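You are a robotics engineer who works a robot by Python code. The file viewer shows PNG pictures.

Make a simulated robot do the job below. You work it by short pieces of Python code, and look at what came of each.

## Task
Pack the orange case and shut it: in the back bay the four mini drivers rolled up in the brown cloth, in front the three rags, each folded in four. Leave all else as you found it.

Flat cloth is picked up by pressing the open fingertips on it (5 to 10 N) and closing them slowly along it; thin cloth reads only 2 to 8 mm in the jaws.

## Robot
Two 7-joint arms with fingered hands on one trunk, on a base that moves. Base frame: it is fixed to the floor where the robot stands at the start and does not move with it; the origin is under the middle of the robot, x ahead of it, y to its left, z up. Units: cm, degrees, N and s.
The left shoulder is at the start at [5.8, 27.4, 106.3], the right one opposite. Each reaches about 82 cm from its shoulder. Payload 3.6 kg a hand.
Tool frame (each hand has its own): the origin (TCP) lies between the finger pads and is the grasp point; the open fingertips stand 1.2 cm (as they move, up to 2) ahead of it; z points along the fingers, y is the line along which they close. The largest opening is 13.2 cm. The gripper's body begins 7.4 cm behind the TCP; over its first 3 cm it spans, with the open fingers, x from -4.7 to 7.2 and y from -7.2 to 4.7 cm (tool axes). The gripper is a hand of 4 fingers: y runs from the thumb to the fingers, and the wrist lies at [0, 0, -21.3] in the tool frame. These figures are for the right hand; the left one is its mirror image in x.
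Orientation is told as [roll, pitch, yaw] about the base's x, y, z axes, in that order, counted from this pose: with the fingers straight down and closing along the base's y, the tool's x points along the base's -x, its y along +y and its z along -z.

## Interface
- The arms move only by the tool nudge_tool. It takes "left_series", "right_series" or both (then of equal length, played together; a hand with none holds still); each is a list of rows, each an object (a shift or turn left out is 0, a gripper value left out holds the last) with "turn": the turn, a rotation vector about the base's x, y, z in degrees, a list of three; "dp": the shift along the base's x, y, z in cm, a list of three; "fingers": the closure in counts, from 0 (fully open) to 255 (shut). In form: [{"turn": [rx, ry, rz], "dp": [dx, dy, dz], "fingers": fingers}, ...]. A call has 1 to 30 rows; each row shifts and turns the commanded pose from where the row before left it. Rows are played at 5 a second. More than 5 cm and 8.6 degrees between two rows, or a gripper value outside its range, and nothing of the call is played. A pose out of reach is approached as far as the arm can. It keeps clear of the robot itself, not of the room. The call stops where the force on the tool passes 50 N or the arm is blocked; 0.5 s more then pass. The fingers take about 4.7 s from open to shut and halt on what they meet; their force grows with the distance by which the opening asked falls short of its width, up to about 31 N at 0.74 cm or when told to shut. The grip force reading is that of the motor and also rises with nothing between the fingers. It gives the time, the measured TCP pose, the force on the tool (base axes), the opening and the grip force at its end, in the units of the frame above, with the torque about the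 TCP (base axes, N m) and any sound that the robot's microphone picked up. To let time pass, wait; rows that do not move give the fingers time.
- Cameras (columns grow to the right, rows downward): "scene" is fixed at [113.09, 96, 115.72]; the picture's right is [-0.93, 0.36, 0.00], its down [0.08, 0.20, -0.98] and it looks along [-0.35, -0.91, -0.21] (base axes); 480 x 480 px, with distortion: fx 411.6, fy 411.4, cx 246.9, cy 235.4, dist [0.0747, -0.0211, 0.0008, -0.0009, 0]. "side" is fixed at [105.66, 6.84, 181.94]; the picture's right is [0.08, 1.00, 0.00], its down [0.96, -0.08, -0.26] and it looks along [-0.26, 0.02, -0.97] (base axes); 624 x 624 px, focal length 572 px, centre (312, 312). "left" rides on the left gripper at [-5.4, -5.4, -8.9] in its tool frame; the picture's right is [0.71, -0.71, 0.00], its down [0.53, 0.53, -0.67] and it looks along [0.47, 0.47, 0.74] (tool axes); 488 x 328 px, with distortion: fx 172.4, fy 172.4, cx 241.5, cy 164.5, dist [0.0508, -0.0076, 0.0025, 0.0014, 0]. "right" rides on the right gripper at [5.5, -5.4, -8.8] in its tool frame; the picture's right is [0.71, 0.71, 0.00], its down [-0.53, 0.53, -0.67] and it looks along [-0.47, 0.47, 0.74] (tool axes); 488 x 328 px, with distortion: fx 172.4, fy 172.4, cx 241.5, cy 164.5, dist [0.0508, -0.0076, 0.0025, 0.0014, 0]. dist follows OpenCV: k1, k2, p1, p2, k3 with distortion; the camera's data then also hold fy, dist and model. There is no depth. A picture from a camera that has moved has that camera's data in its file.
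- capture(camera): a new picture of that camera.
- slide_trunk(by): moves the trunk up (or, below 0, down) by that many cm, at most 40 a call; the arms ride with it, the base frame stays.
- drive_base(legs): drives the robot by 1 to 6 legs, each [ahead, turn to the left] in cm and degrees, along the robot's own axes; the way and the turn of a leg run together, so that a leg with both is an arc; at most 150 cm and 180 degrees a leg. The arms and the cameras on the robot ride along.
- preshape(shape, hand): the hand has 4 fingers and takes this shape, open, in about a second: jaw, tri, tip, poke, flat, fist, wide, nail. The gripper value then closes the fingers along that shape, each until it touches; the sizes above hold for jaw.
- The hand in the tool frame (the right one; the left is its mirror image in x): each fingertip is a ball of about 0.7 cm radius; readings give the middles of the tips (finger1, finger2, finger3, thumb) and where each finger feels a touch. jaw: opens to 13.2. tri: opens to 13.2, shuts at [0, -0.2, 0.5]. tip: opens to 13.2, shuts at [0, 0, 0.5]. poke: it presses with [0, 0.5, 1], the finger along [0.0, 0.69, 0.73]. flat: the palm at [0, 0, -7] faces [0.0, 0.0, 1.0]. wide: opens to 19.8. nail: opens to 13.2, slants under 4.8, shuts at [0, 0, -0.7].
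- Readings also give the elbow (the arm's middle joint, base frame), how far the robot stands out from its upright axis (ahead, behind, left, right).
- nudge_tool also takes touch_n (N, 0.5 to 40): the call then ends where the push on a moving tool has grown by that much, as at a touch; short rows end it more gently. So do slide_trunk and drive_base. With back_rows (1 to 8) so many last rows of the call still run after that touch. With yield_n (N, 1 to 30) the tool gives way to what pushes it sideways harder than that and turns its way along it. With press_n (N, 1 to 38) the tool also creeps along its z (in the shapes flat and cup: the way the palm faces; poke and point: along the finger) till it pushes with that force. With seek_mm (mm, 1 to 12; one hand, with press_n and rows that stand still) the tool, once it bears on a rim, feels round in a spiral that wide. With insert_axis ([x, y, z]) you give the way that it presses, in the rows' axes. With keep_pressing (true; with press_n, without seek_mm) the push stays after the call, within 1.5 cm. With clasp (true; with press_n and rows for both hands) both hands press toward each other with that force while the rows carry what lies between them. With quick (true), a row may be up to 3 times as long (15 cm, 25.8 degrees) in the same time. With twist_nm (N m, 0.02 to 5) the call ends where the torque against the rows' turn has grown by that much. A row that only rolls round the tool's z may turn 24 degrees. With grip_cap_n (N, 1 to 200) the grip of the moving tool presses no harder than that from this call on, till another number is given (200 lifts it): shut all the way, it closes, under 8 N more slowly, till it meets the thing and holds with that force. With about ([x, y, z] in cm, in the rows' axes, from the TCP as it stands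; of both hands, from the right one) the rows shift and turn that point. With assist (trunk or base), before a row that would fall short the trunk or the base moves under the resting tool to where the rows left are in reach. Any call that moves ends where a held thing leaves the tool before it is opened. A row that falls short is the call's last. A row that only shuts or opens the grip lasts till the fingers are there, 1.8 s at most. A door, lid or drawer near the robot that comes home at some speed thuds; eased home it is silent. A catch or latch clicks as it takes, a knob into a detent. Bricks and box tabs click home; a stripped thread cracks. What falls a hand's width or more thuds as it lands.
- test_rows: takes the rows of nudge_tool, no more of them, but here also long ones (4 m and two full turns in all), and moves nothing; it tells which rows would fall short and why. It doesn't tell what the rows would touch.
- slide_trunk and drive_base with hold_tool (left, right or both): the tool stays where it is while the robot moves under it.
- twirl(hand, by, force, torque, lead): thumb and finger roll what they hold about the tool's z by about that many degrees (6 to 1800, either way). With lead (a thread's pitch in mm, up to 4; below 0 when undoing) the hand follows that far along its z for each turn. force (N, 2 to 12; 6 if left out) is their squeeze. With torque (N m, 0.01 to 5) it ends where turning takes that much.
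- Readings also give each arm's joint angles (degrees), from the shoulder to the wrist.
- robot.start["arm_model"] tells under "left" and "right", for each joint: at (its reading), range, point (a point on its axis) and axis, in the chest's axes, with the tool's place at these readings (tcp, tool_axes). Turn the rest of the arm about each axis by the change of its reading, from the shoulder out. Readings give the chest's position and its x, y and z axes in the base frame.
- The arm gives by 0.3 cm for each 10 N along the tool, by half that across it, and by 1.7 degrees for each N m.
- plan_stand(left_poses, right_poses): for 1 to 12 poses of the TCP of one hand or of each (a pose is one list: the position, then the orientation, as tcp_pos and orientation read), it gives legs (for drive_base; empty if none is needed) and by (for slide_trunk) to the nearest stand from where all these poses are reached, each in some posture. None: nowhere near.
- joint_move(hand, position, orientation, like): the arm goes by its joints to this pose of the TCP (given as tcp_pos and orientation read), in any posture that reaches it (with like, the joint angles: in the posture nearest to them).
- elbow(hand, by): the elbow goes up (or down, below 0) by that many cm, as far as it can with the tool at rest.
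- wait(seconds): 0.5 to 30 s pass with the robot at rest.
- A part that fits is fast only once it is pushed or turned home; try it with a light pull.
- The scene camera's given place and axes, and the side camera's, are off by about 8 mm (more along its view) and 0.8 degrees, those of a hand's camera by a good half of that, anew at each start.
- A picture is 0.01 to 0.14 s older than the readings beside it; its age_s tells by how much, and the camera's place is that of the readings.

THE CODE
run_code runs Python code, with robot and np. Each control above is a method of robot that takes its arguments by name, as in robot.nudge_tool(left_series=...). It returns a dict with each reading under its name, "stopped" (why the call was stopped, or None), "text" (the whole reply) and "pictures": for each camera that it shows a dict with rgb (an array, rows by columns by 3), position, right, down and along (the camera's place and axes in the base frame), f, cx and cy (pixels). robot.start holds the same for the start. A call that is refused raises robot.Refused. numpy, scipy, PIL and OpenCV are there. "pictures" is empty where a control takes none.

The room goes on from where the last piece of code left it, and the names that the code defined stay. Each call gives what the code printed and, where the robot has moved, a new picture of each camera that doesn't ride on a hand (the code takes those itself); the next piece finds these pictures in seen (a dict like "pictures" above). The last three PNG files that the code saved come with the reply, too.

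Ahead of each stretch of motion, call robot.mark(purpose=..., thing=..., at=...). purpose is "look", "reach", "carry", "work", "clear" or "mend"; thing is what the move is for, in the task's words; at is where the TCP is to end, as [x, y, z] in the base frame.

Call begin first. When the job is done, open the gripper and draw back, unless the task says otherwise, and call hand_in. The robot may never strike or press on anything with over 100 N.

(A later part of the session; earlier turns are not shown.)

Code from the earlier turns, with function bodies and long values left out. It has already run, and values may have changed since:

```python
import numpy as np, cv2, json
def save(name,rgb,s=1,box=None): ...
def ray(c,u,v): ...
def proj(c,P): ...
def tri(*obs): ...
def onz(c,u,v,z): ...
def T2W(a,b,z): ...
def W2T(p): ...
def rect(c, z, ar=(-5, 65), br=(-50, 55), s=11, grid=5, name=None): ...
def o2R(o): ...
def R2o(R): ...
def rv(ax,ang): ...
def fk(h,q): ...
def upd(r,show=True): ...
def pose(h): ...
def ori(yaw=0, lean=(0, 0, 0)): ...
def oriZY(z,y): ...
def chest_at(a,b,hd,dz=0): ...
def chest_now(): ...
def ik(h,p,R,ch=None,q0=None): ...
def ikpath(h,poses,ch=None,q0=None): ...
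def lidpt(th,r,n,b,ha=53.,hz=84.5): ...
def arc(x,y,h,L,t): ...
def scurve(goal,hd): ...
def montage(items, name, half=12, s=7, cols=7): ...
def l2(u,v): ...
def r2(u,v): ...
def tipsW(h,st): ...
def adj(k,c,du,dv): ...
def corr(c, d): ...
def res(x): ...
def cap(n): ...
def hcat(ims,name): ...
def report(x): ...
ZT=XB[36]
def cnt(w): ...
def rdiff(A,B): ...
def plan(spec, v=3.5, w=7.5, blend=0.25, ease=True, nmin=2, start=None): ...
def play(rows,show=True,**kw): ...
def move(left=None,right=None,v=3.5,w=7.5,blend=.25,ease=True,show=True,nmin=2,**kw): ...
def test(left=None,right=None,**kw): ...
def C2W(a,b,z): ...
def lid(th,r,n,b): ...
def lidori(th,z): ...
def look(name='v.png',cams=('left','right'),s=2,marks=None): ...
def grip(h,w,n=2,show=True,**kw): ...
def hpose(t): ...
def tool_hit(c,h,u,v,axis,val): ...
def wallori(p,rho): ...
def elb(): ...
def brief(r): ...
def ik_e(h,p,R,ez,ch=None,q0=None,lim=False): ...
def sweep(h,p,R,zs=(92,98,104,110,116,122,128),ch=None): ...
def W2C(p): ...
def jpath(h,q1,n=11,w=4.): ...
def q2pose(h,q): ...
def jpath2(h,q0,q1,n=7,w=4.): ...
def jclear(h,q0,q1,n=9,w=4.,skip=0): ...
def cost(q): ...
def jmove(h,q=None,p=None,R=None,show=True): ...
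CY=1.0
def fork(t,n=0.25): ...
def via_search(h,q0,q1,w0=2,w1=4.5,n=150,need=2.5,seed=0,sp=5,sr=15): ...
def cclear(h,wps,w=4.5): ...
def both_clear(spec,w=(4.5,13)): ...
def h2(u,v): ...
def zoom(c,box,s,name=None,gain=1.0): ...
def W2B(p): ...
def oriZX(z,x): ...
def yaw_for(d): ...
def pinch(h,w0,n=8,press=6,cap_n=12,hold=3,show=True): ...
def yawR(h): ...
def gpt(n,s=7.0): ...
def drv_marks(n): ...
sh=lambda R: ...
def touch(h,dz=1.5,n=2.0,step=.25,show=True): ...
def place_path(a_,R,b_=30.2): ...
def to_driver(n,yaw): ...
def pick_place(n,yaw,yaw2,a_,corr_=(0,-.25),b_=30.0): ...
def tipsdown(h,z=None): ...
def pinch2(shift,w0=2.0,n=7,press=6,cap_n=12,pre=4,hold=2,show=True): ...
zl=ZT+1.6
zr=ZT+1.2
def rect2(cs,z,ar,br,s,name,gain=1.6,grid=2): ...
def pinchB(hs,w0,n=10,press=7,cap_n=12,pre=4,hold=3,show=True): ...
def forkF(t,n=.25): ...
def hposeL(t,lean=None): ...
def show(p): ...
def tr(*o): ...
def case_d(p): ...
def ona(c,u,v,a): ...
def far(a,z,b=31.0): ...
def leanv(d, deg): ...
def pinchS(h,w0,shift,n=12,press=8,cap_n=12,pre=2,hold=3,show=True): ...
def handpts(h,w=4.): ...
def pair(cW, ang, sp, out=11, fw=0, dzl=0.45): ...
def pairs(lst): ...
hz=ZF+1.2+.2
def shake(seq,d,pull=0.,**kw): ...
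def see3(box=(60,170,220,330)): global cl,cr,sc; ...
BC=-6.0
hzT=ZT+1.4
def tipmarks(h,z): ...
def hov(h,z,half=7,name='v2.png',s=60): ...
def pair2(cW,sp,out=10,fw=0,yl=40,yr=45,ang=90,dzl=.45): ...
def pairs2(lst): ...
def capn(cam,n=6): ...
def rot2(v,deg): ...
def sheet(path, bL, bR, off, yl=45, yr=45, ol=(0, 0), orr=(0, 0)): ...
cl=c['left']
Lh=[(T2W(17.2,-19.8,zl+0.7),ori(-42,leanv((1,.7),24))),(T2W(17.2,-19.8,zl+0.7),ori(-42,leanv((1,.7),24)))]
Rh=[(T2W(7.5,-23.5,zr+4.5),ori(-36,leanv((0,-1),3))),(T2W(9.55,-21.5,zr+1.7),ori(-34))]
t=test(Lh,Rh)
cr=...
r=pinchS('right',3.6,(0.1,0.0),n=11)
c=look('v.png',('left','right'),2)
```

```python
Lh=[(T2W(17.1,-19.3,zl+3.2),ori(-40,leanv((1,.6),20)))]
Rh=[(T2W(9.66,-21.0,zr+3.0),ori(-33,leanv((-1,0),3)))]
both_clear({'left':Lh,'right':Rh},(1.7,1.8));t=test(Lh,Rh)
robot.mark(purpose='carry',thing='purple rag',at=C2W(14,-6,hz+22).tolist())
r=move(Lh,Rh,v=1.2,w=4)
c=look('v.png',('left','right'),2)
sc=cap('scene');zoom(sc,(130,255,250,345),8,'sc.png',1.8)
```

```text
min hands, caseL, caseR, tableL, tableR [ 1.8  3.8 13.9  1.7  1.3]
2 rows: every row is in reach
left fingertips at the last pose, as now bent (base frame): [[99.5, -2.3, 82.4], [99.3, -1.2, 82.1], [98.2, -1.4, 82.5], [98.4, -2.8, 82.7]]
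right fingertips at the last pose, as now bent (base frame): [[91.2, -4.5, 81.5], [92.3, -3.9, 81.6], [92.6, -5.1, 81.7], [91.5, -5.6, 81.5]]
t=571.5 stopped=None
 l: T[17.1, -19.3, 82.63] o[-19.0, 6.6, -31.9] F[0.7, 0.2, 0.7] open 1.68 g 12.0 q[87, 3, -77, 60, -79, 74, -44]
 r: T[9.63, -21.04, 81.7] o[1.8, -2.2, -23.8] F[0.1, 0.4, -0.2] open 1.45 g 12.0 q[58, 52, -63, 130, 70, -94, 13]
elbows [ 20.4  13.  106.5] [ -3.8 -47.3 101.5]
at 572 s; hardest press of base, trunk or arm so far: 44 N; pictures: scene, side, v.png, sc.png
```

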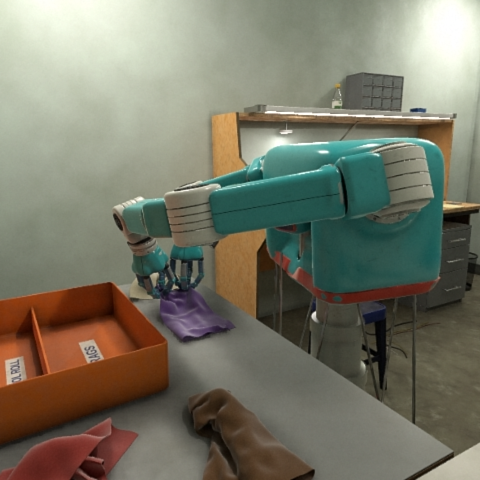

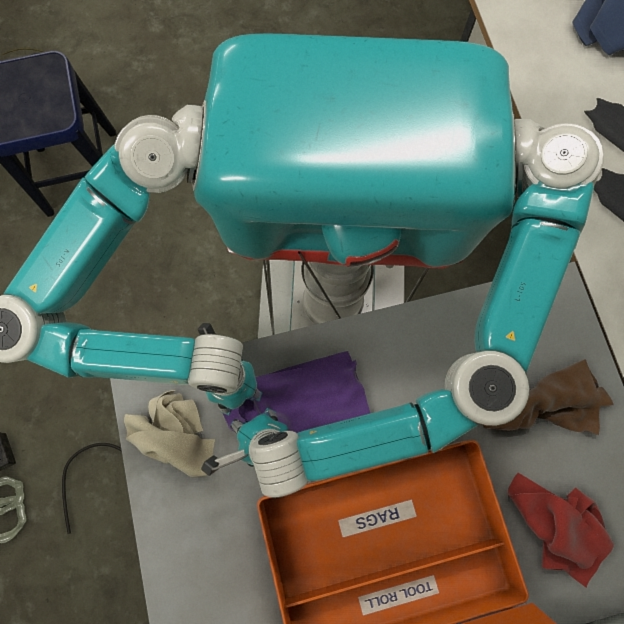

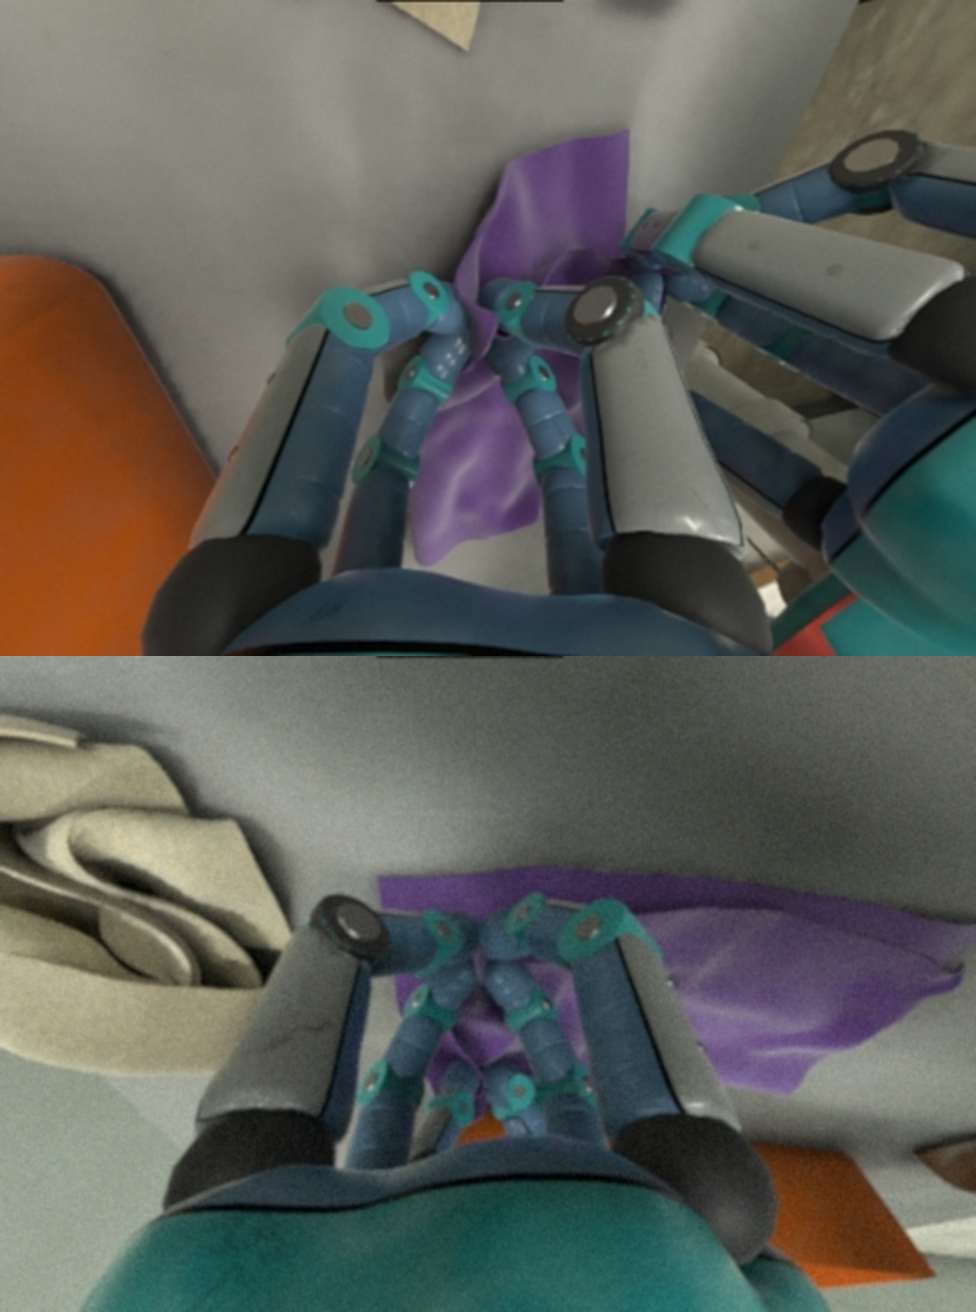

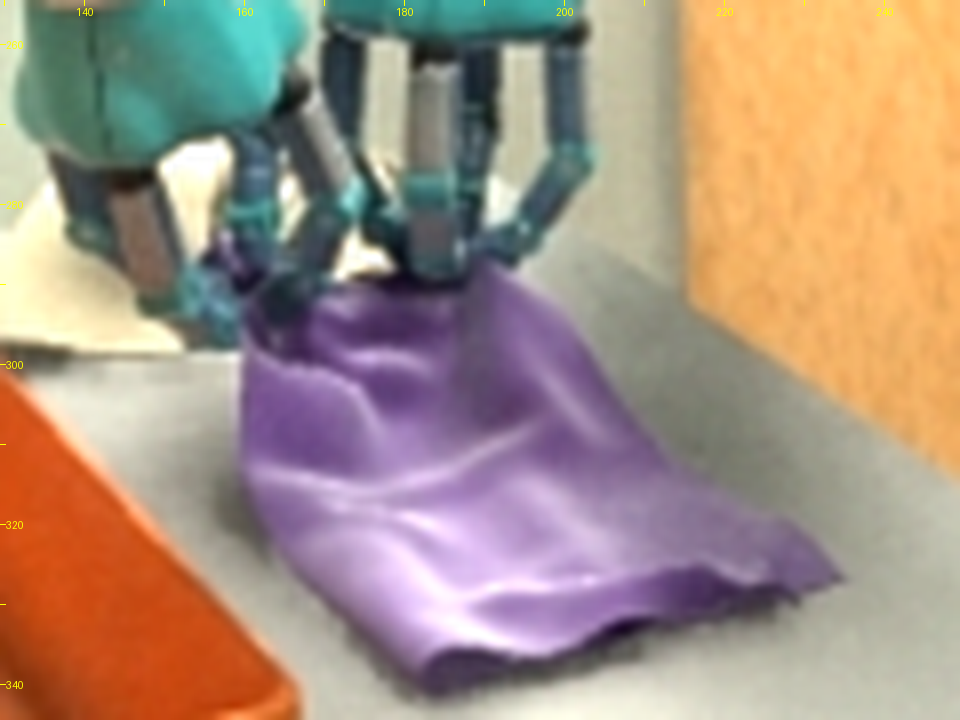

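```python
print(W2T(onz(c['right'],189,110.5,ZT+.15)).round(2),W2T(onz(c['left'],314,65,ZT+.6)).round(2))
Lh=[(T2W(17.2,-19.7,zl+0.7),ori(-42,leanv((1,.7),25)))]
Rh=[(T2W(9.2,-22.5,zr+0.6),ori(-36))]
both_clear({'left':Lh,'right':Rh},(1.7,4.6));t=test(Lh,Rh)
robot.mark(purpose='mend',thing='purple rag',at=Rh[-1][0].tolist())
r=move(Lh,Rh,v=1.2,w=4,show=False)
r=grip('right',4.6,n=3)
cr=hov('right',ZT+0.2,name='v2.png');c=look('v.png',('left','right'),2)
```

```text
[  9.33 -25.19  78.01] [  9.67 -24.91  78.46]
min hands, caseL, caseR, tableL, tableR [ 2.3  3.  14.1  0.5  0.6]
2 rows: every row is in reach
left fingertips at the last pose, as now bent (base frame): [[99.7, -2.7, 79.9], [99.5, -1.6, 79.6], [98.3, -1.8, 80.1], [98.6, -3.1, 80.3]]
right fingertips at the last pose, as now bent (base frame): [[91.0, -5.9, 79.5], [92.1, -5.4, 79.4], [92.4, -6.7, 79.5], [91.3, -7.0, 79.5]]
t=574.3 stopped=None
 l: T[17.27, -19.67, 80.2] o[-24.2, 5.4, -34.1] F[0.6, -0.1, 0.5] open 1.66 g 12.6 q[83, 3, -76, 59, -79, 70, -50]
 r: T[9.23, -22.45, 79.69] o[-0.2, -0.4, -26.8] F[0.2, 0.2, 0.0] open 4.58 g 0.0 q[56, 52, -64, 128, 70, -93, 13]
  left_mean force: [0.46, -0.39, 0.62]
  right_mean force: [0.56, 0.53, 0.05]
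elbows [ 20.3  13.7 104.2] [ -4.8 -47.7 100.8]
at 574 s; hardest press of base, trunk or arm so far: 44 N; pictures: scene, side, v2.png, v.png
```

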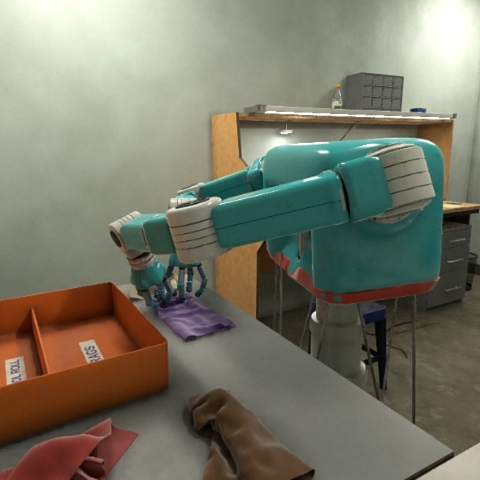

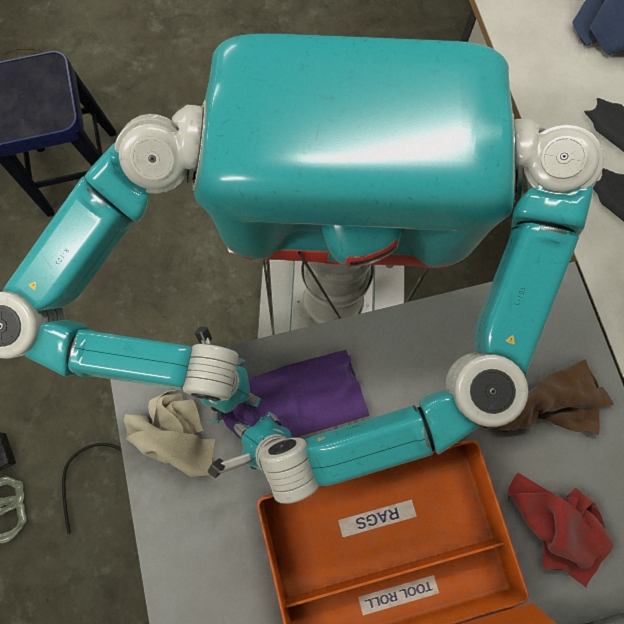

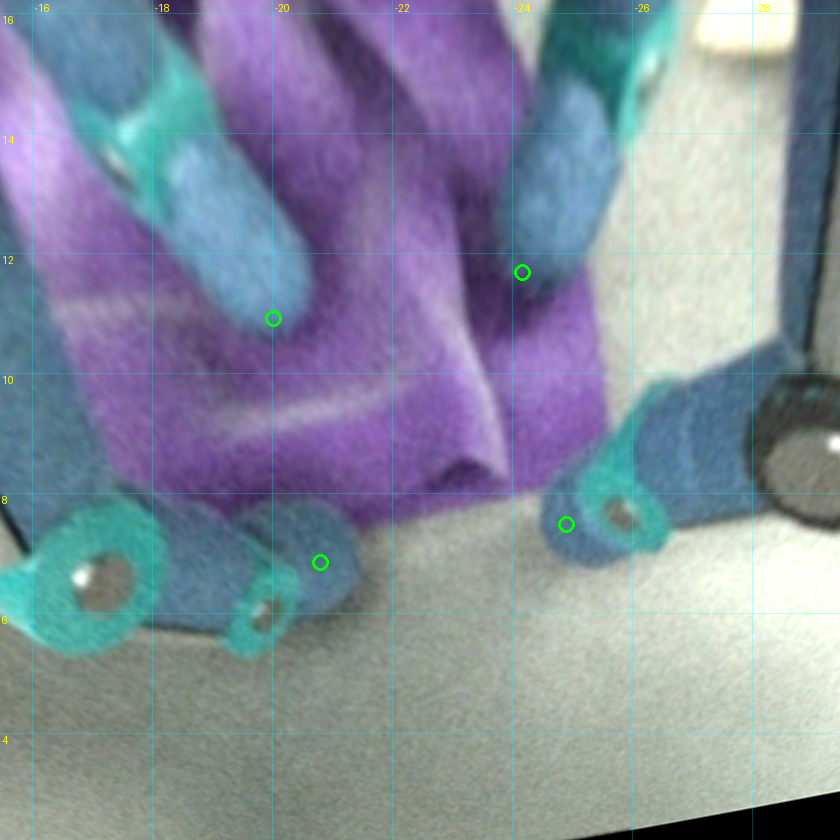

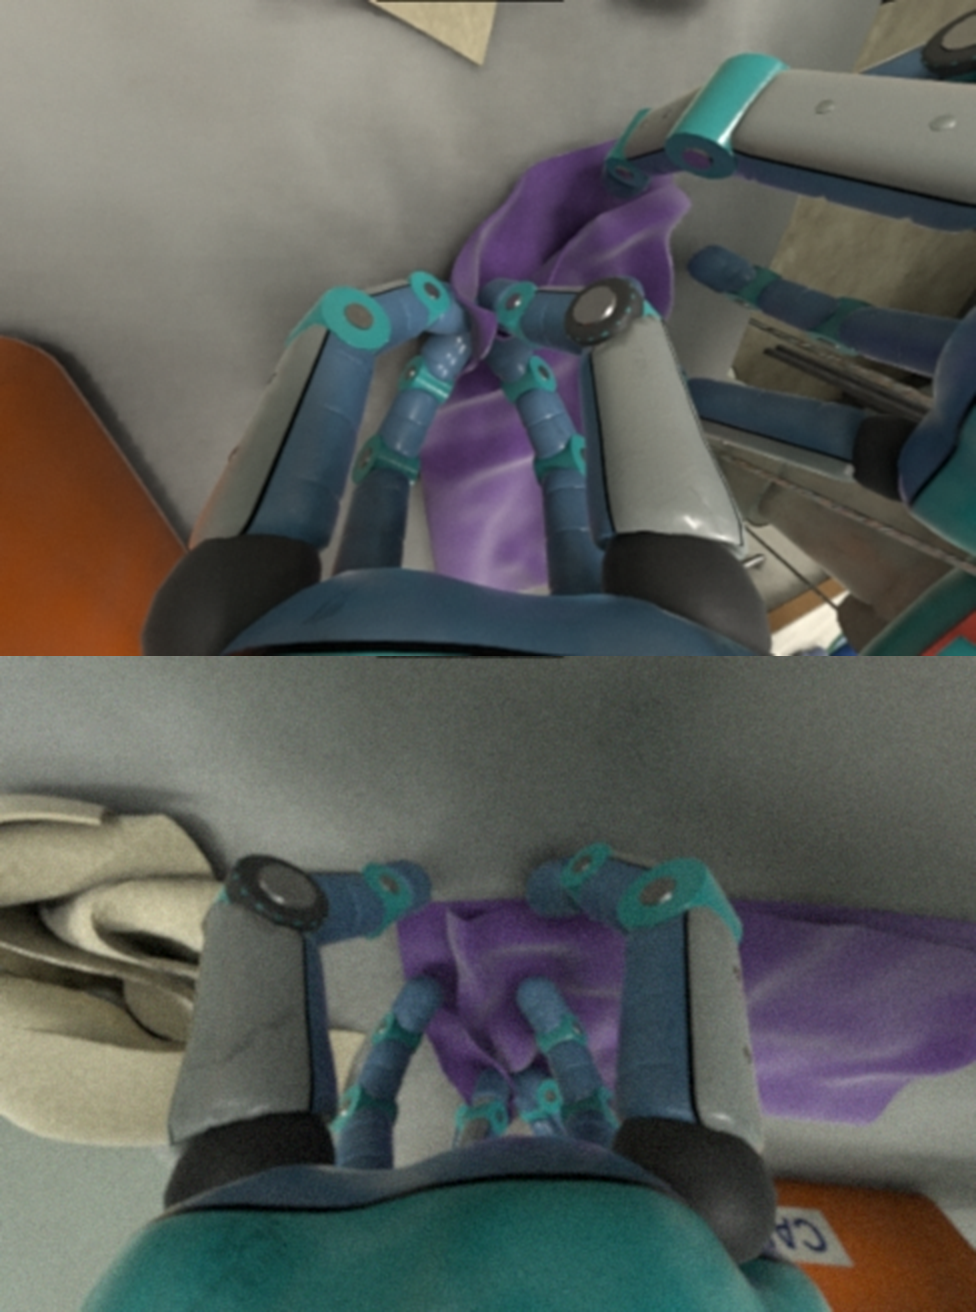

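```python
Rh=[(T2W(10.05,-22.6,zr+0.5),ori(-36))]
both_clear({'right':Rh},(1.7,4.6));both_clear({'right':[(T2W(10.8,-21.55,zr),ori(-36))]},(1.7,1.9))
r=move(None,Rh,v=1,show=False)
r=touch('right',1.25,2,show=False);print(W2T(pose('right')[0]).round(2),r['stopped'])
r=pinchS('right',4.6,(0.75,1.05),n=13)
c=look('v.png',('left','right'),2)
```

```text
min hands, caseL, caseR, tableL, tableR [ 1.8  2.9 13.2  0.6  0.5]
min hands, caseL, caseR, tableL, tableR [ 0.8  2.9 12.4  0.6 -0. ]
[ 10.01 -22.65  79.07] stopped in row 4 (right hand): the force on the tool changed by as much as was asked; the commanded pose now lies on the row's line, as far along as the tool got
t=580.5 stopped=None
 l: T[17.22, -19.65, 80.21] o[-24.2, 5.4, -34.1] F[0.7, 0.0, 0.7] open 1.66 g 12.0 q[83, 3, -76, 59, -79, 70, -50]
 r: T[10.74, -21.52, 78.87] o[0.2, 0.1, -26.9] F[-0.5, -1.9, 9.1] open 1.77 g 12.3 q[56, 50, -64, 124, 69, -92, 11]
  left_mean force: [0.68, 0.07, 0.69]
  right_mean force: [-0.45, -1.79, 8.96]
elbows [ 20.3  13.8 104.1] [ -3.8 -46.7 100.1]
at 581 s; hardest press of base, trunk or arm so far: 44 N; pictures: scene, side, v.png
```

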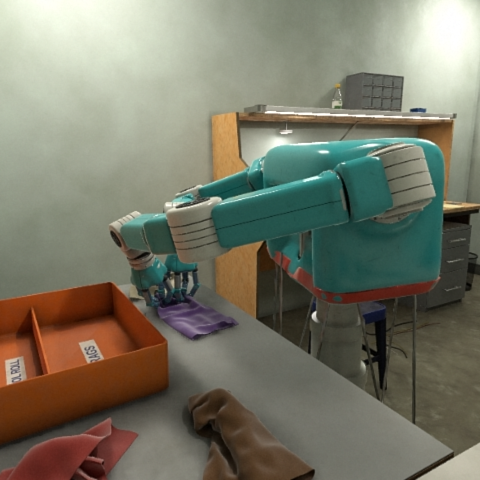

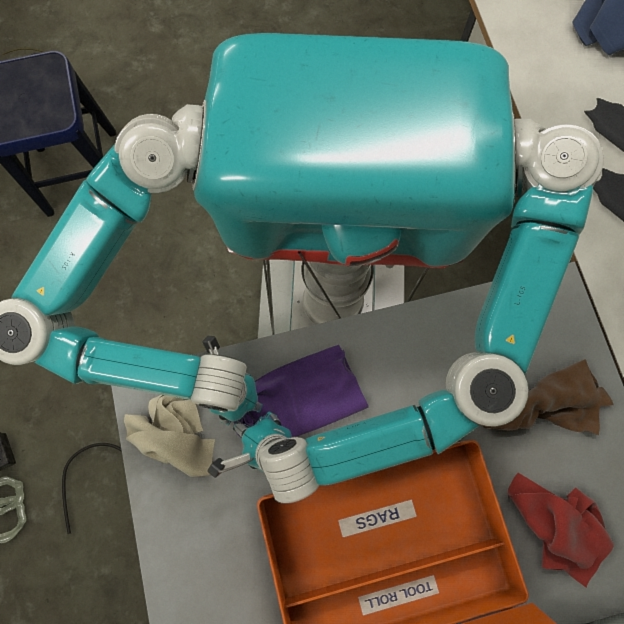

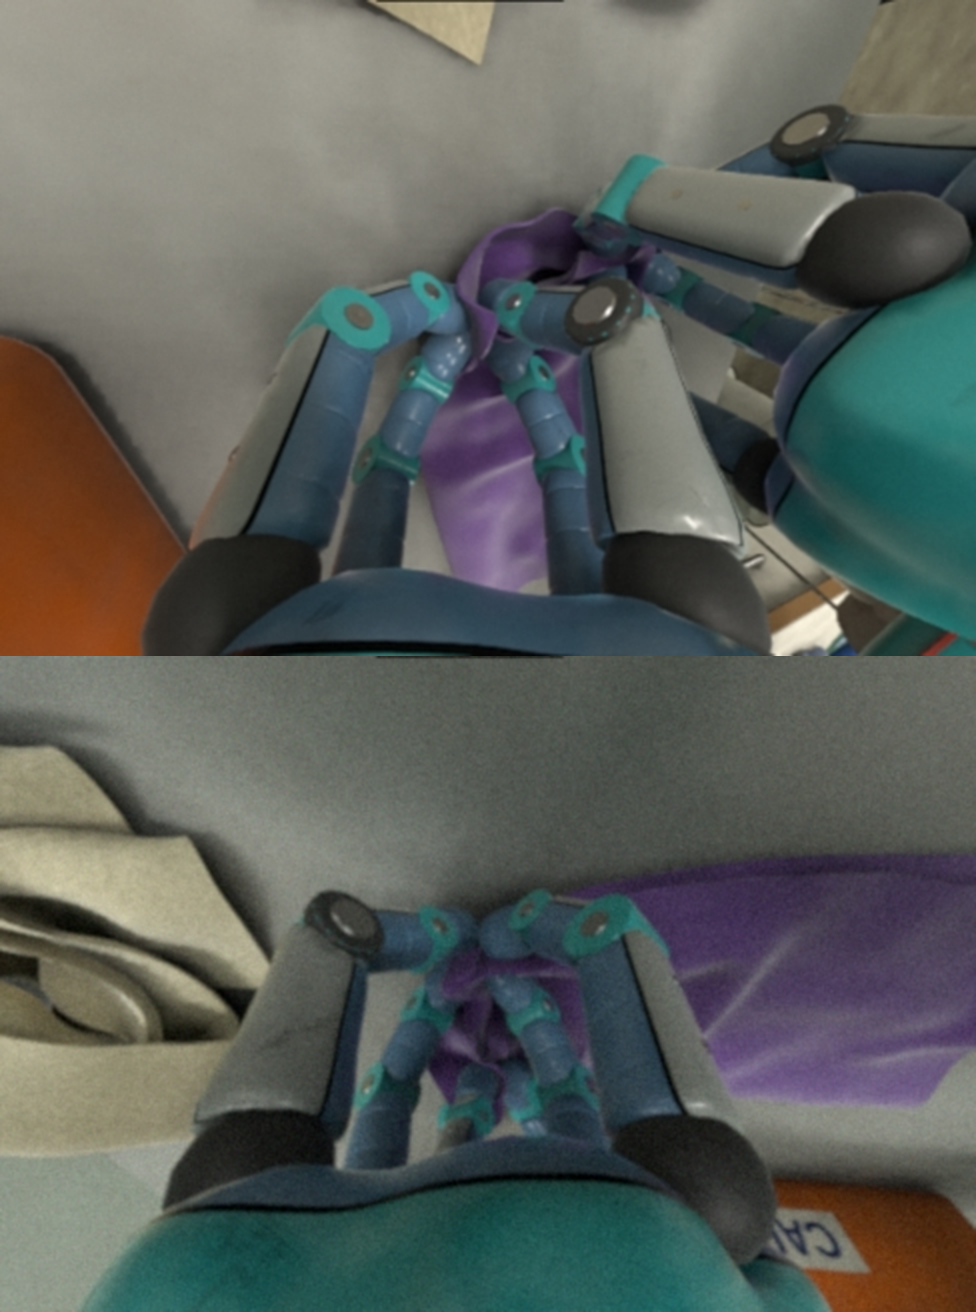

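```python
Lh=[(T2W(17.4,-19.1,zl+3.4),ori(-40,leanv((1,.6),20)))]
Rh=[(T2W(10.4,-21.0,zr+3.4),ori(-34,leanv((-1,0),5)))]
both_clear({'left':Lh,'right':Rh},(1.7,1.8))
robot.mark(purpose='carry',thing='purple rag',at=C2W(14,-6,hz+22).tolist())
r=move(Lh,Rh,v=1.2,w=4)
c=look('v.png',('left','right'),2)
```

```text
min hands, caseL, caseR, tableL, tableR [ 1.   3.2 12.7  1.2  0.6]
t=582.3 stopped=None
 l: T[17.43, -19.12, 82.79] o[-19.2, 6.5, -32.0] F[0.0, -0.2, 0.9] open 1.66 g 11.9 q[87, 4, -77, 60, -79, 74, -44]
 r: T[10.43, -21.0, 82.15] o[2.7, -4.1, -25.0] F[0.8, 0.3, -0.3] open 1.61 g 12.0 q[58, 51, -62, 130, 68, -94, 14]
elbows [ 20.6  13.2 106.6] [ -3.6 -47.1 101.6]
at 582 s; hardest press of base, trunk or arm so far: 44 N; pictures: scene, side, v.png
```

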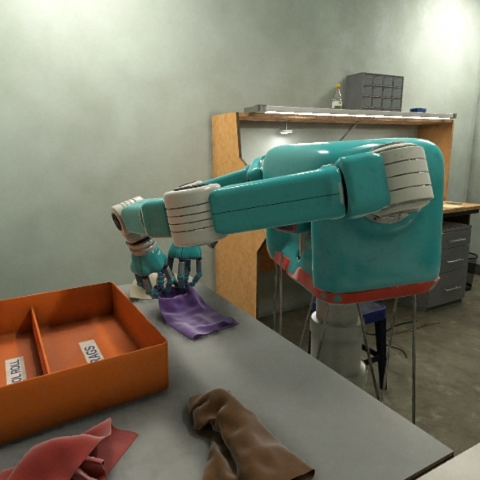

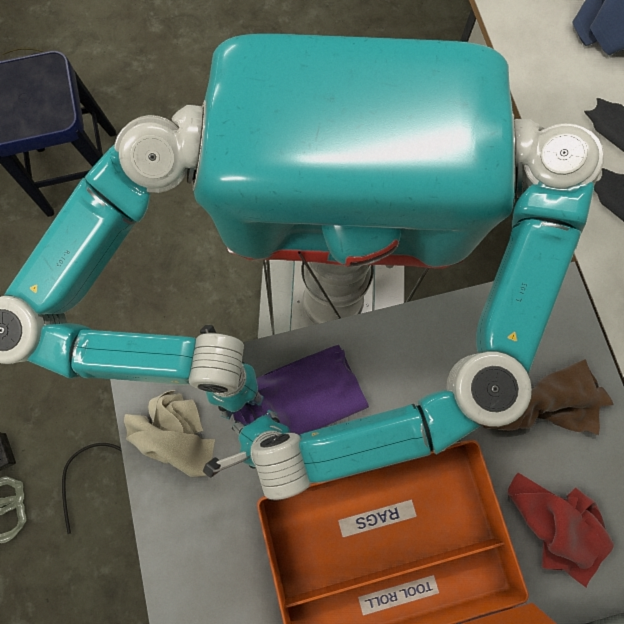

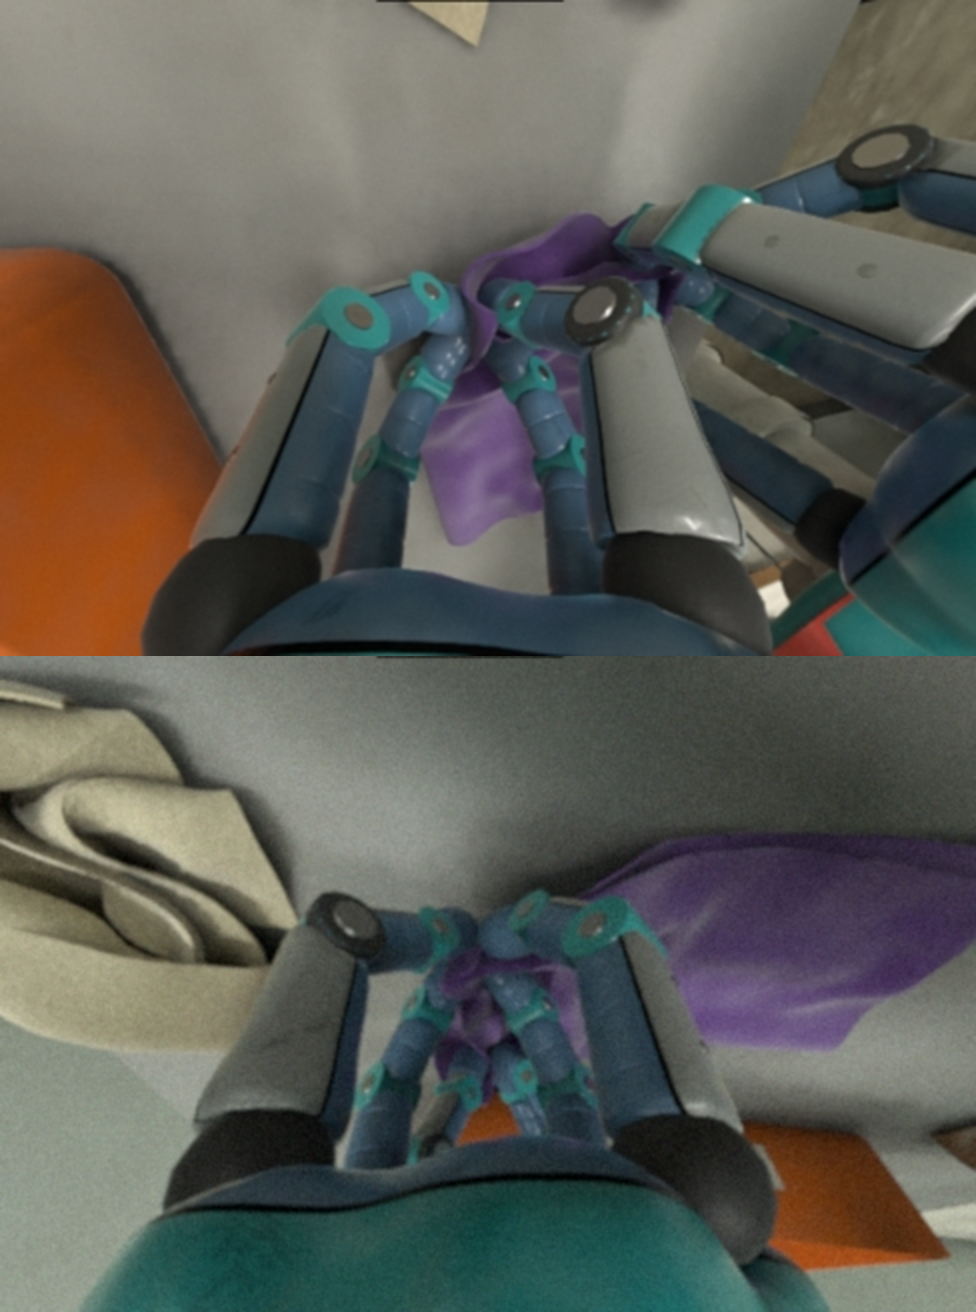

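```python
SP=7.25;YL,YR=37,42
L3,R3=pairs2([(T2W(14,-16,hzT+12),SP,12,-4,35,41,16),(T2W(16,-10,hzT+23),SP,12,-2,36,41,28),(T2W(22,-8,hzT+30.5),SP,12,0,YL,YR,58),(C2W(5,BC,hz+33),SP,12,6,YL,YR,88),(C2W(13.5,BC,hz+29),SP,12,14,YL,YR,91),(C2W(14.5,BC,hz+25.5),SP,12,16,YL,YR,91)])
both_clear({'left':L3,'right':R3},(1.7,1.7));t=test(L3,R3)
if 'every row is in reach' in t['text']:
    r=move(L3,R3,v=2.8,w=6.5)
    c=look('v.png',('left','right'),2)
    sc=cap('scene');zoom(sc,(0,180,160,380),5.5,'sc.png',1.7)
```

```text
min hands, caseL, caseR, tableL, tableR [ 1.1  4.9 10.2  4.   3.8]
21 rows: every row is in reach
left fingertips at the last pose, as now bent (base frame): [[121.8, 16.8, 105.4], [120.7, 16.9, 105.0], [120.7, 15.6, 105.2], [122.0, 15.6, 105.5]]
right fingertips at the last pose, as now bent (base frame): [[122.1, 8.5, 104.6], [121.7, 9.9, 104.7], [123.1, 10.0, 105.2], [123.4, 8.6, 104.8]]
t=588.0 stopped=None
 l: T[42.06, -4.9, 105.48] o[-19.2, -5.7, 47.9] F[0.2, 0.2, 1.0] open 1.66 g 12.2 q[107, 35, -79, 67, -84, 79, 20]
 r: T[42.1, -12.13, 104.97] o[-1.8, -19.8, 52.4] F[0.1, 0.6, -0.1] open 1.56 g 12.0 q[102, 16, -56, 38, 86, -87, -107]
elbows [ 24.3  25.6 122.1] [ 10.  -26.  117.4]
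at 589 s; hardest press of base, trunk or arm so far: 44 N; pictures: scene, side, v.png, sc.png
```

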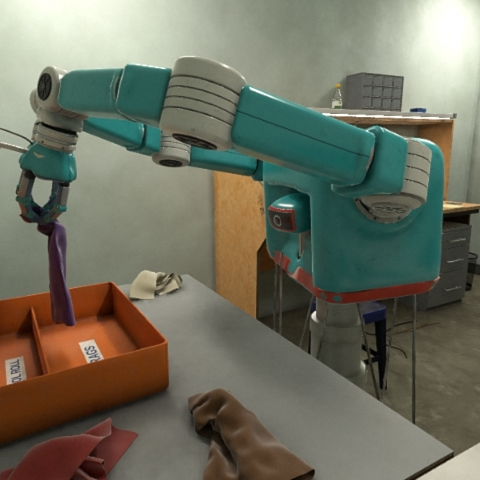

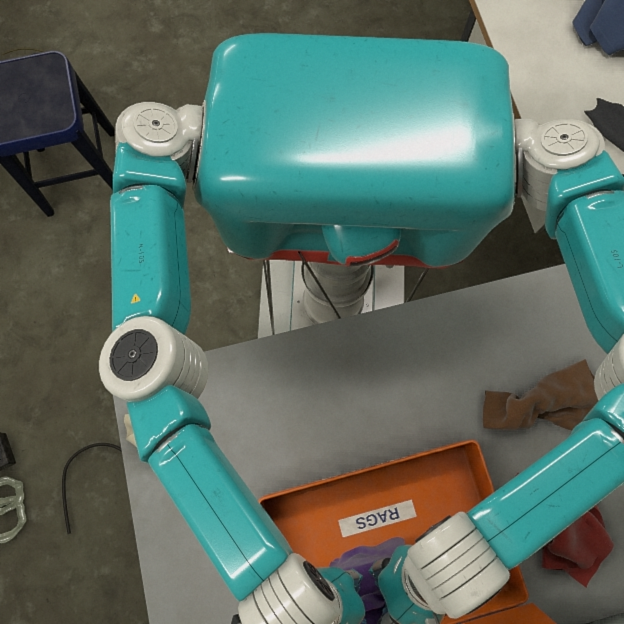

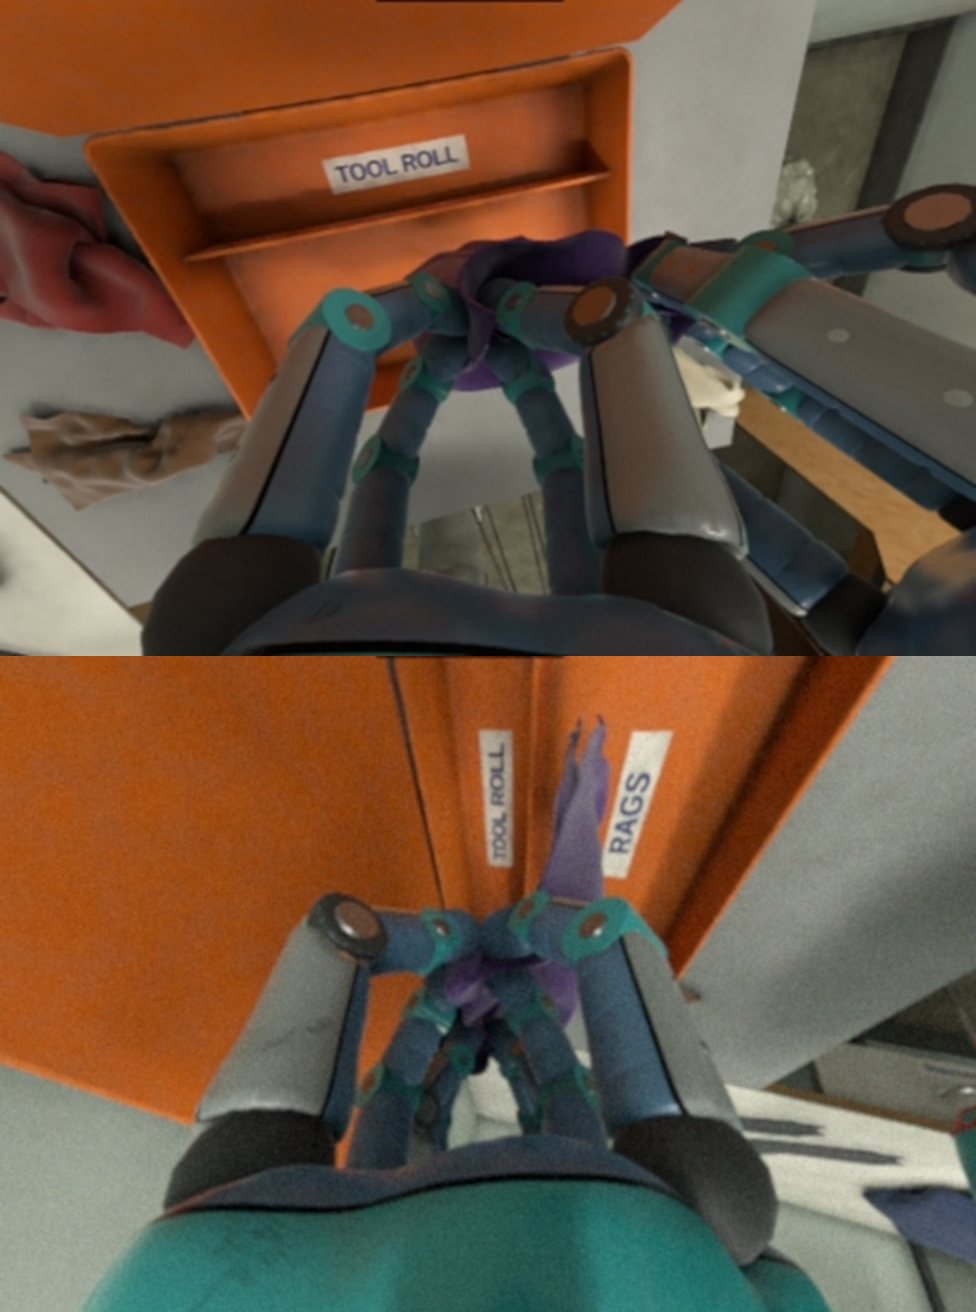

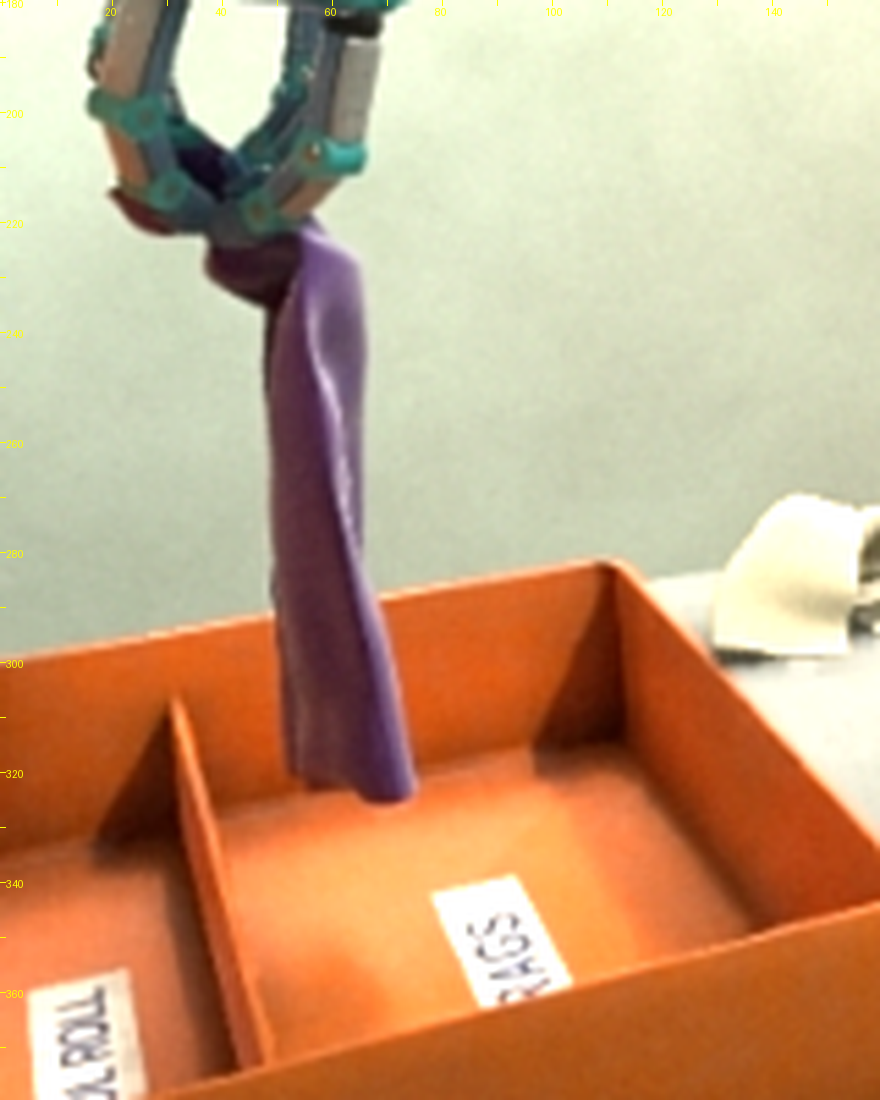

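```python
cr=c['right'];s=cap('side')
zoom(s,(320,525,420,610),9,'s.png',1.8)
for nm,o in [('o1',((cr,290,30),(sc,52,321))),('o2',((cr,300,29),(sc,57,323))),('crease',((s,404,540),(sc,73,325))),('o side',((s,329,562),(cr,300,29))),('o side2',((s,329,566),(cr,290,30)))]:
    p=tr(*o);print(nm,W2C(p).round(1),[(proj(c_,p)[0]-[u,v]).round(1) for c_,u,v in o])
for h in('left','right'):print(h,W2C(pose(h)[0]).round(2))
```

```text
o1 [13.7 -9.4 82.8] [array([0.2, 0. ]), array([-0.2,  0. ])]
o2 [12.6 -9.3 82.2] [array([-1.4, -0.1]), array([ 1. , -0.2])]
crease [11.6  2.5 85.9] [array([-0.1, -1.1]), array([-1.,  0.])]
o side [12.3 -9.6 83.2] [array([0.4, 0.5]), array([ 0.8, -0.4])]
o side2 [13.2 -9.7 83.3] [array([1.5, 2.7]), array([ 3.6, -1.5])]
left [ 14.57  -2.41 105.48]
right [ 14.49  -9.64 104.97]
at 589 s; hardest press of base, trunk or arm so far: 44 N; pictures: s.png
```

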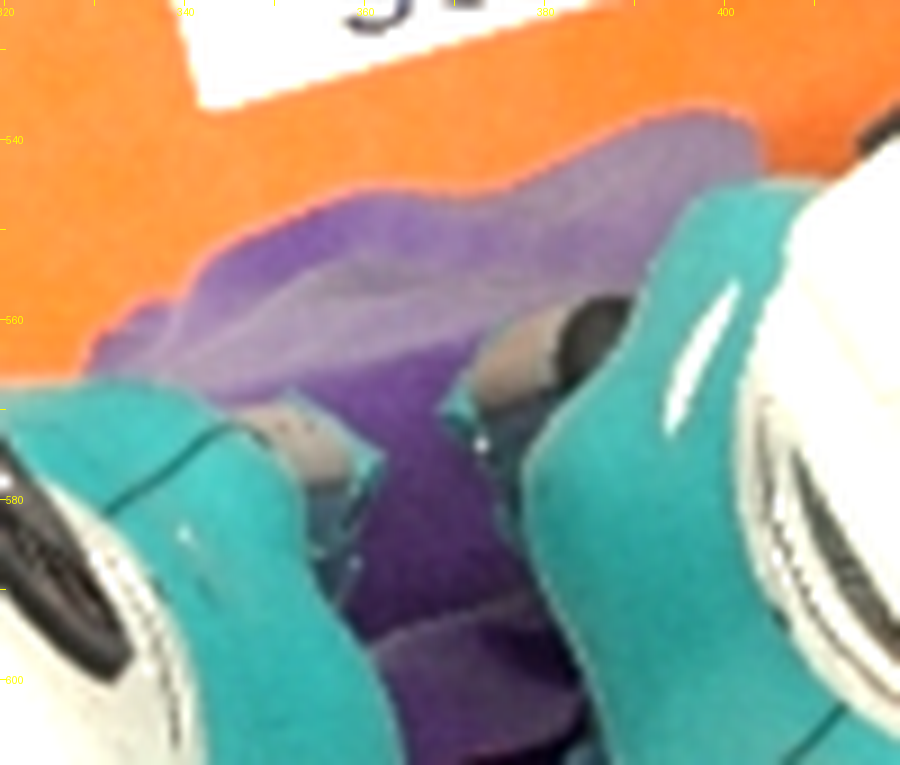

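```python
def baypath(path,bc,sp,off,yl,yr,out=12,z0=None):
    L=[];R=[];z0=hz if z0 is None else z0
    w=np.sqrt(sp**2-(2*off)**2)
    for a,h,t,fw in path:
        ta,tz=np.cos(np.radians(t)),np.sin(np.radians(t))
        vl=np.array([-fw,out]);vr=np.array([-fw,-out])
        L.append((C2W(a-off*ta,bc+w/2,z0+.225+h-off*tz),ori(yl+CY,leanv(vl,np.linalg.norm(vl)))))
        R.append((C2W(a+off*ta,bc-w/2,z0-.225+h+off*tz),ori(yr+CY,leanv(vr,np.linalg.norm(vr)))))
    return L,R
path=[(17.5,22.5,90,30),(17.7,19.1,90,30),(13,18.2,97,20),(8,15.2,108,10),(3.8,11.0,105,2),(5,7.6,85,2)]
L3,R3=baypath(path,-6.4,SP,0.9,YL,YR)
both_clear({'left':L3,'right':R3},(1.7,1.7));t=test(L3,R3)
if 'every row is in reach' in t['text']:
    robot.mark(purpose='work',thing='purple rag',at=C2W(10,-6.4,hz+1).tolist())
    r=move(L3,R3,v=1.7,w=5)
    c=look('v.png',('left','right'),2)
    sc=cap('scene');zoom(sc,(20,250,180,400),6,'sc.png',1.7)
```

```text
min hands, caseL, caseR, tableL, tableR [1.3 2.5 3.  7.3 8.7]
11 rows: every row is in reach
left fingertips at the last pose, as now bent (base frame): [[112.3, 14.6, 86.4], [111.2, 14.7, 86.3], [111.2, 13.4, 86.6], [112.6, 13.4, 86.6]]
right fingertips at the last pose, as now bent (base frame): [[112.8, 6.6, 87.7], [112.5, 7.9, 87.9], [113.9, 8.0, 88.1], [114.0, 6.7, 87.7]]
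t=592.9 stopped=None
 l: T[32.41, -5.61, 86.69] o[-10.5, 5.6, 46.9] F[0.8, -0.9, 1.8] open 1.63 g 12.1 q[92, 33, -85, 84, -86, 67, 33]
 r: T[32.67, -12.6, 88.09] o[7.4, -9.7, 51.4] F[-0.2, 1.4, -0.7] open 1.54 g 12.0 q[81, 25, -62, 69, 86, -86, -92]
elbows [ 26.   26.6 113.1] [  8.3 -33.8 107. ]
at 593 s; hardest press of base, trunk or arm so far: 44 N; pictures: scene, side, v.png, sc.png
```

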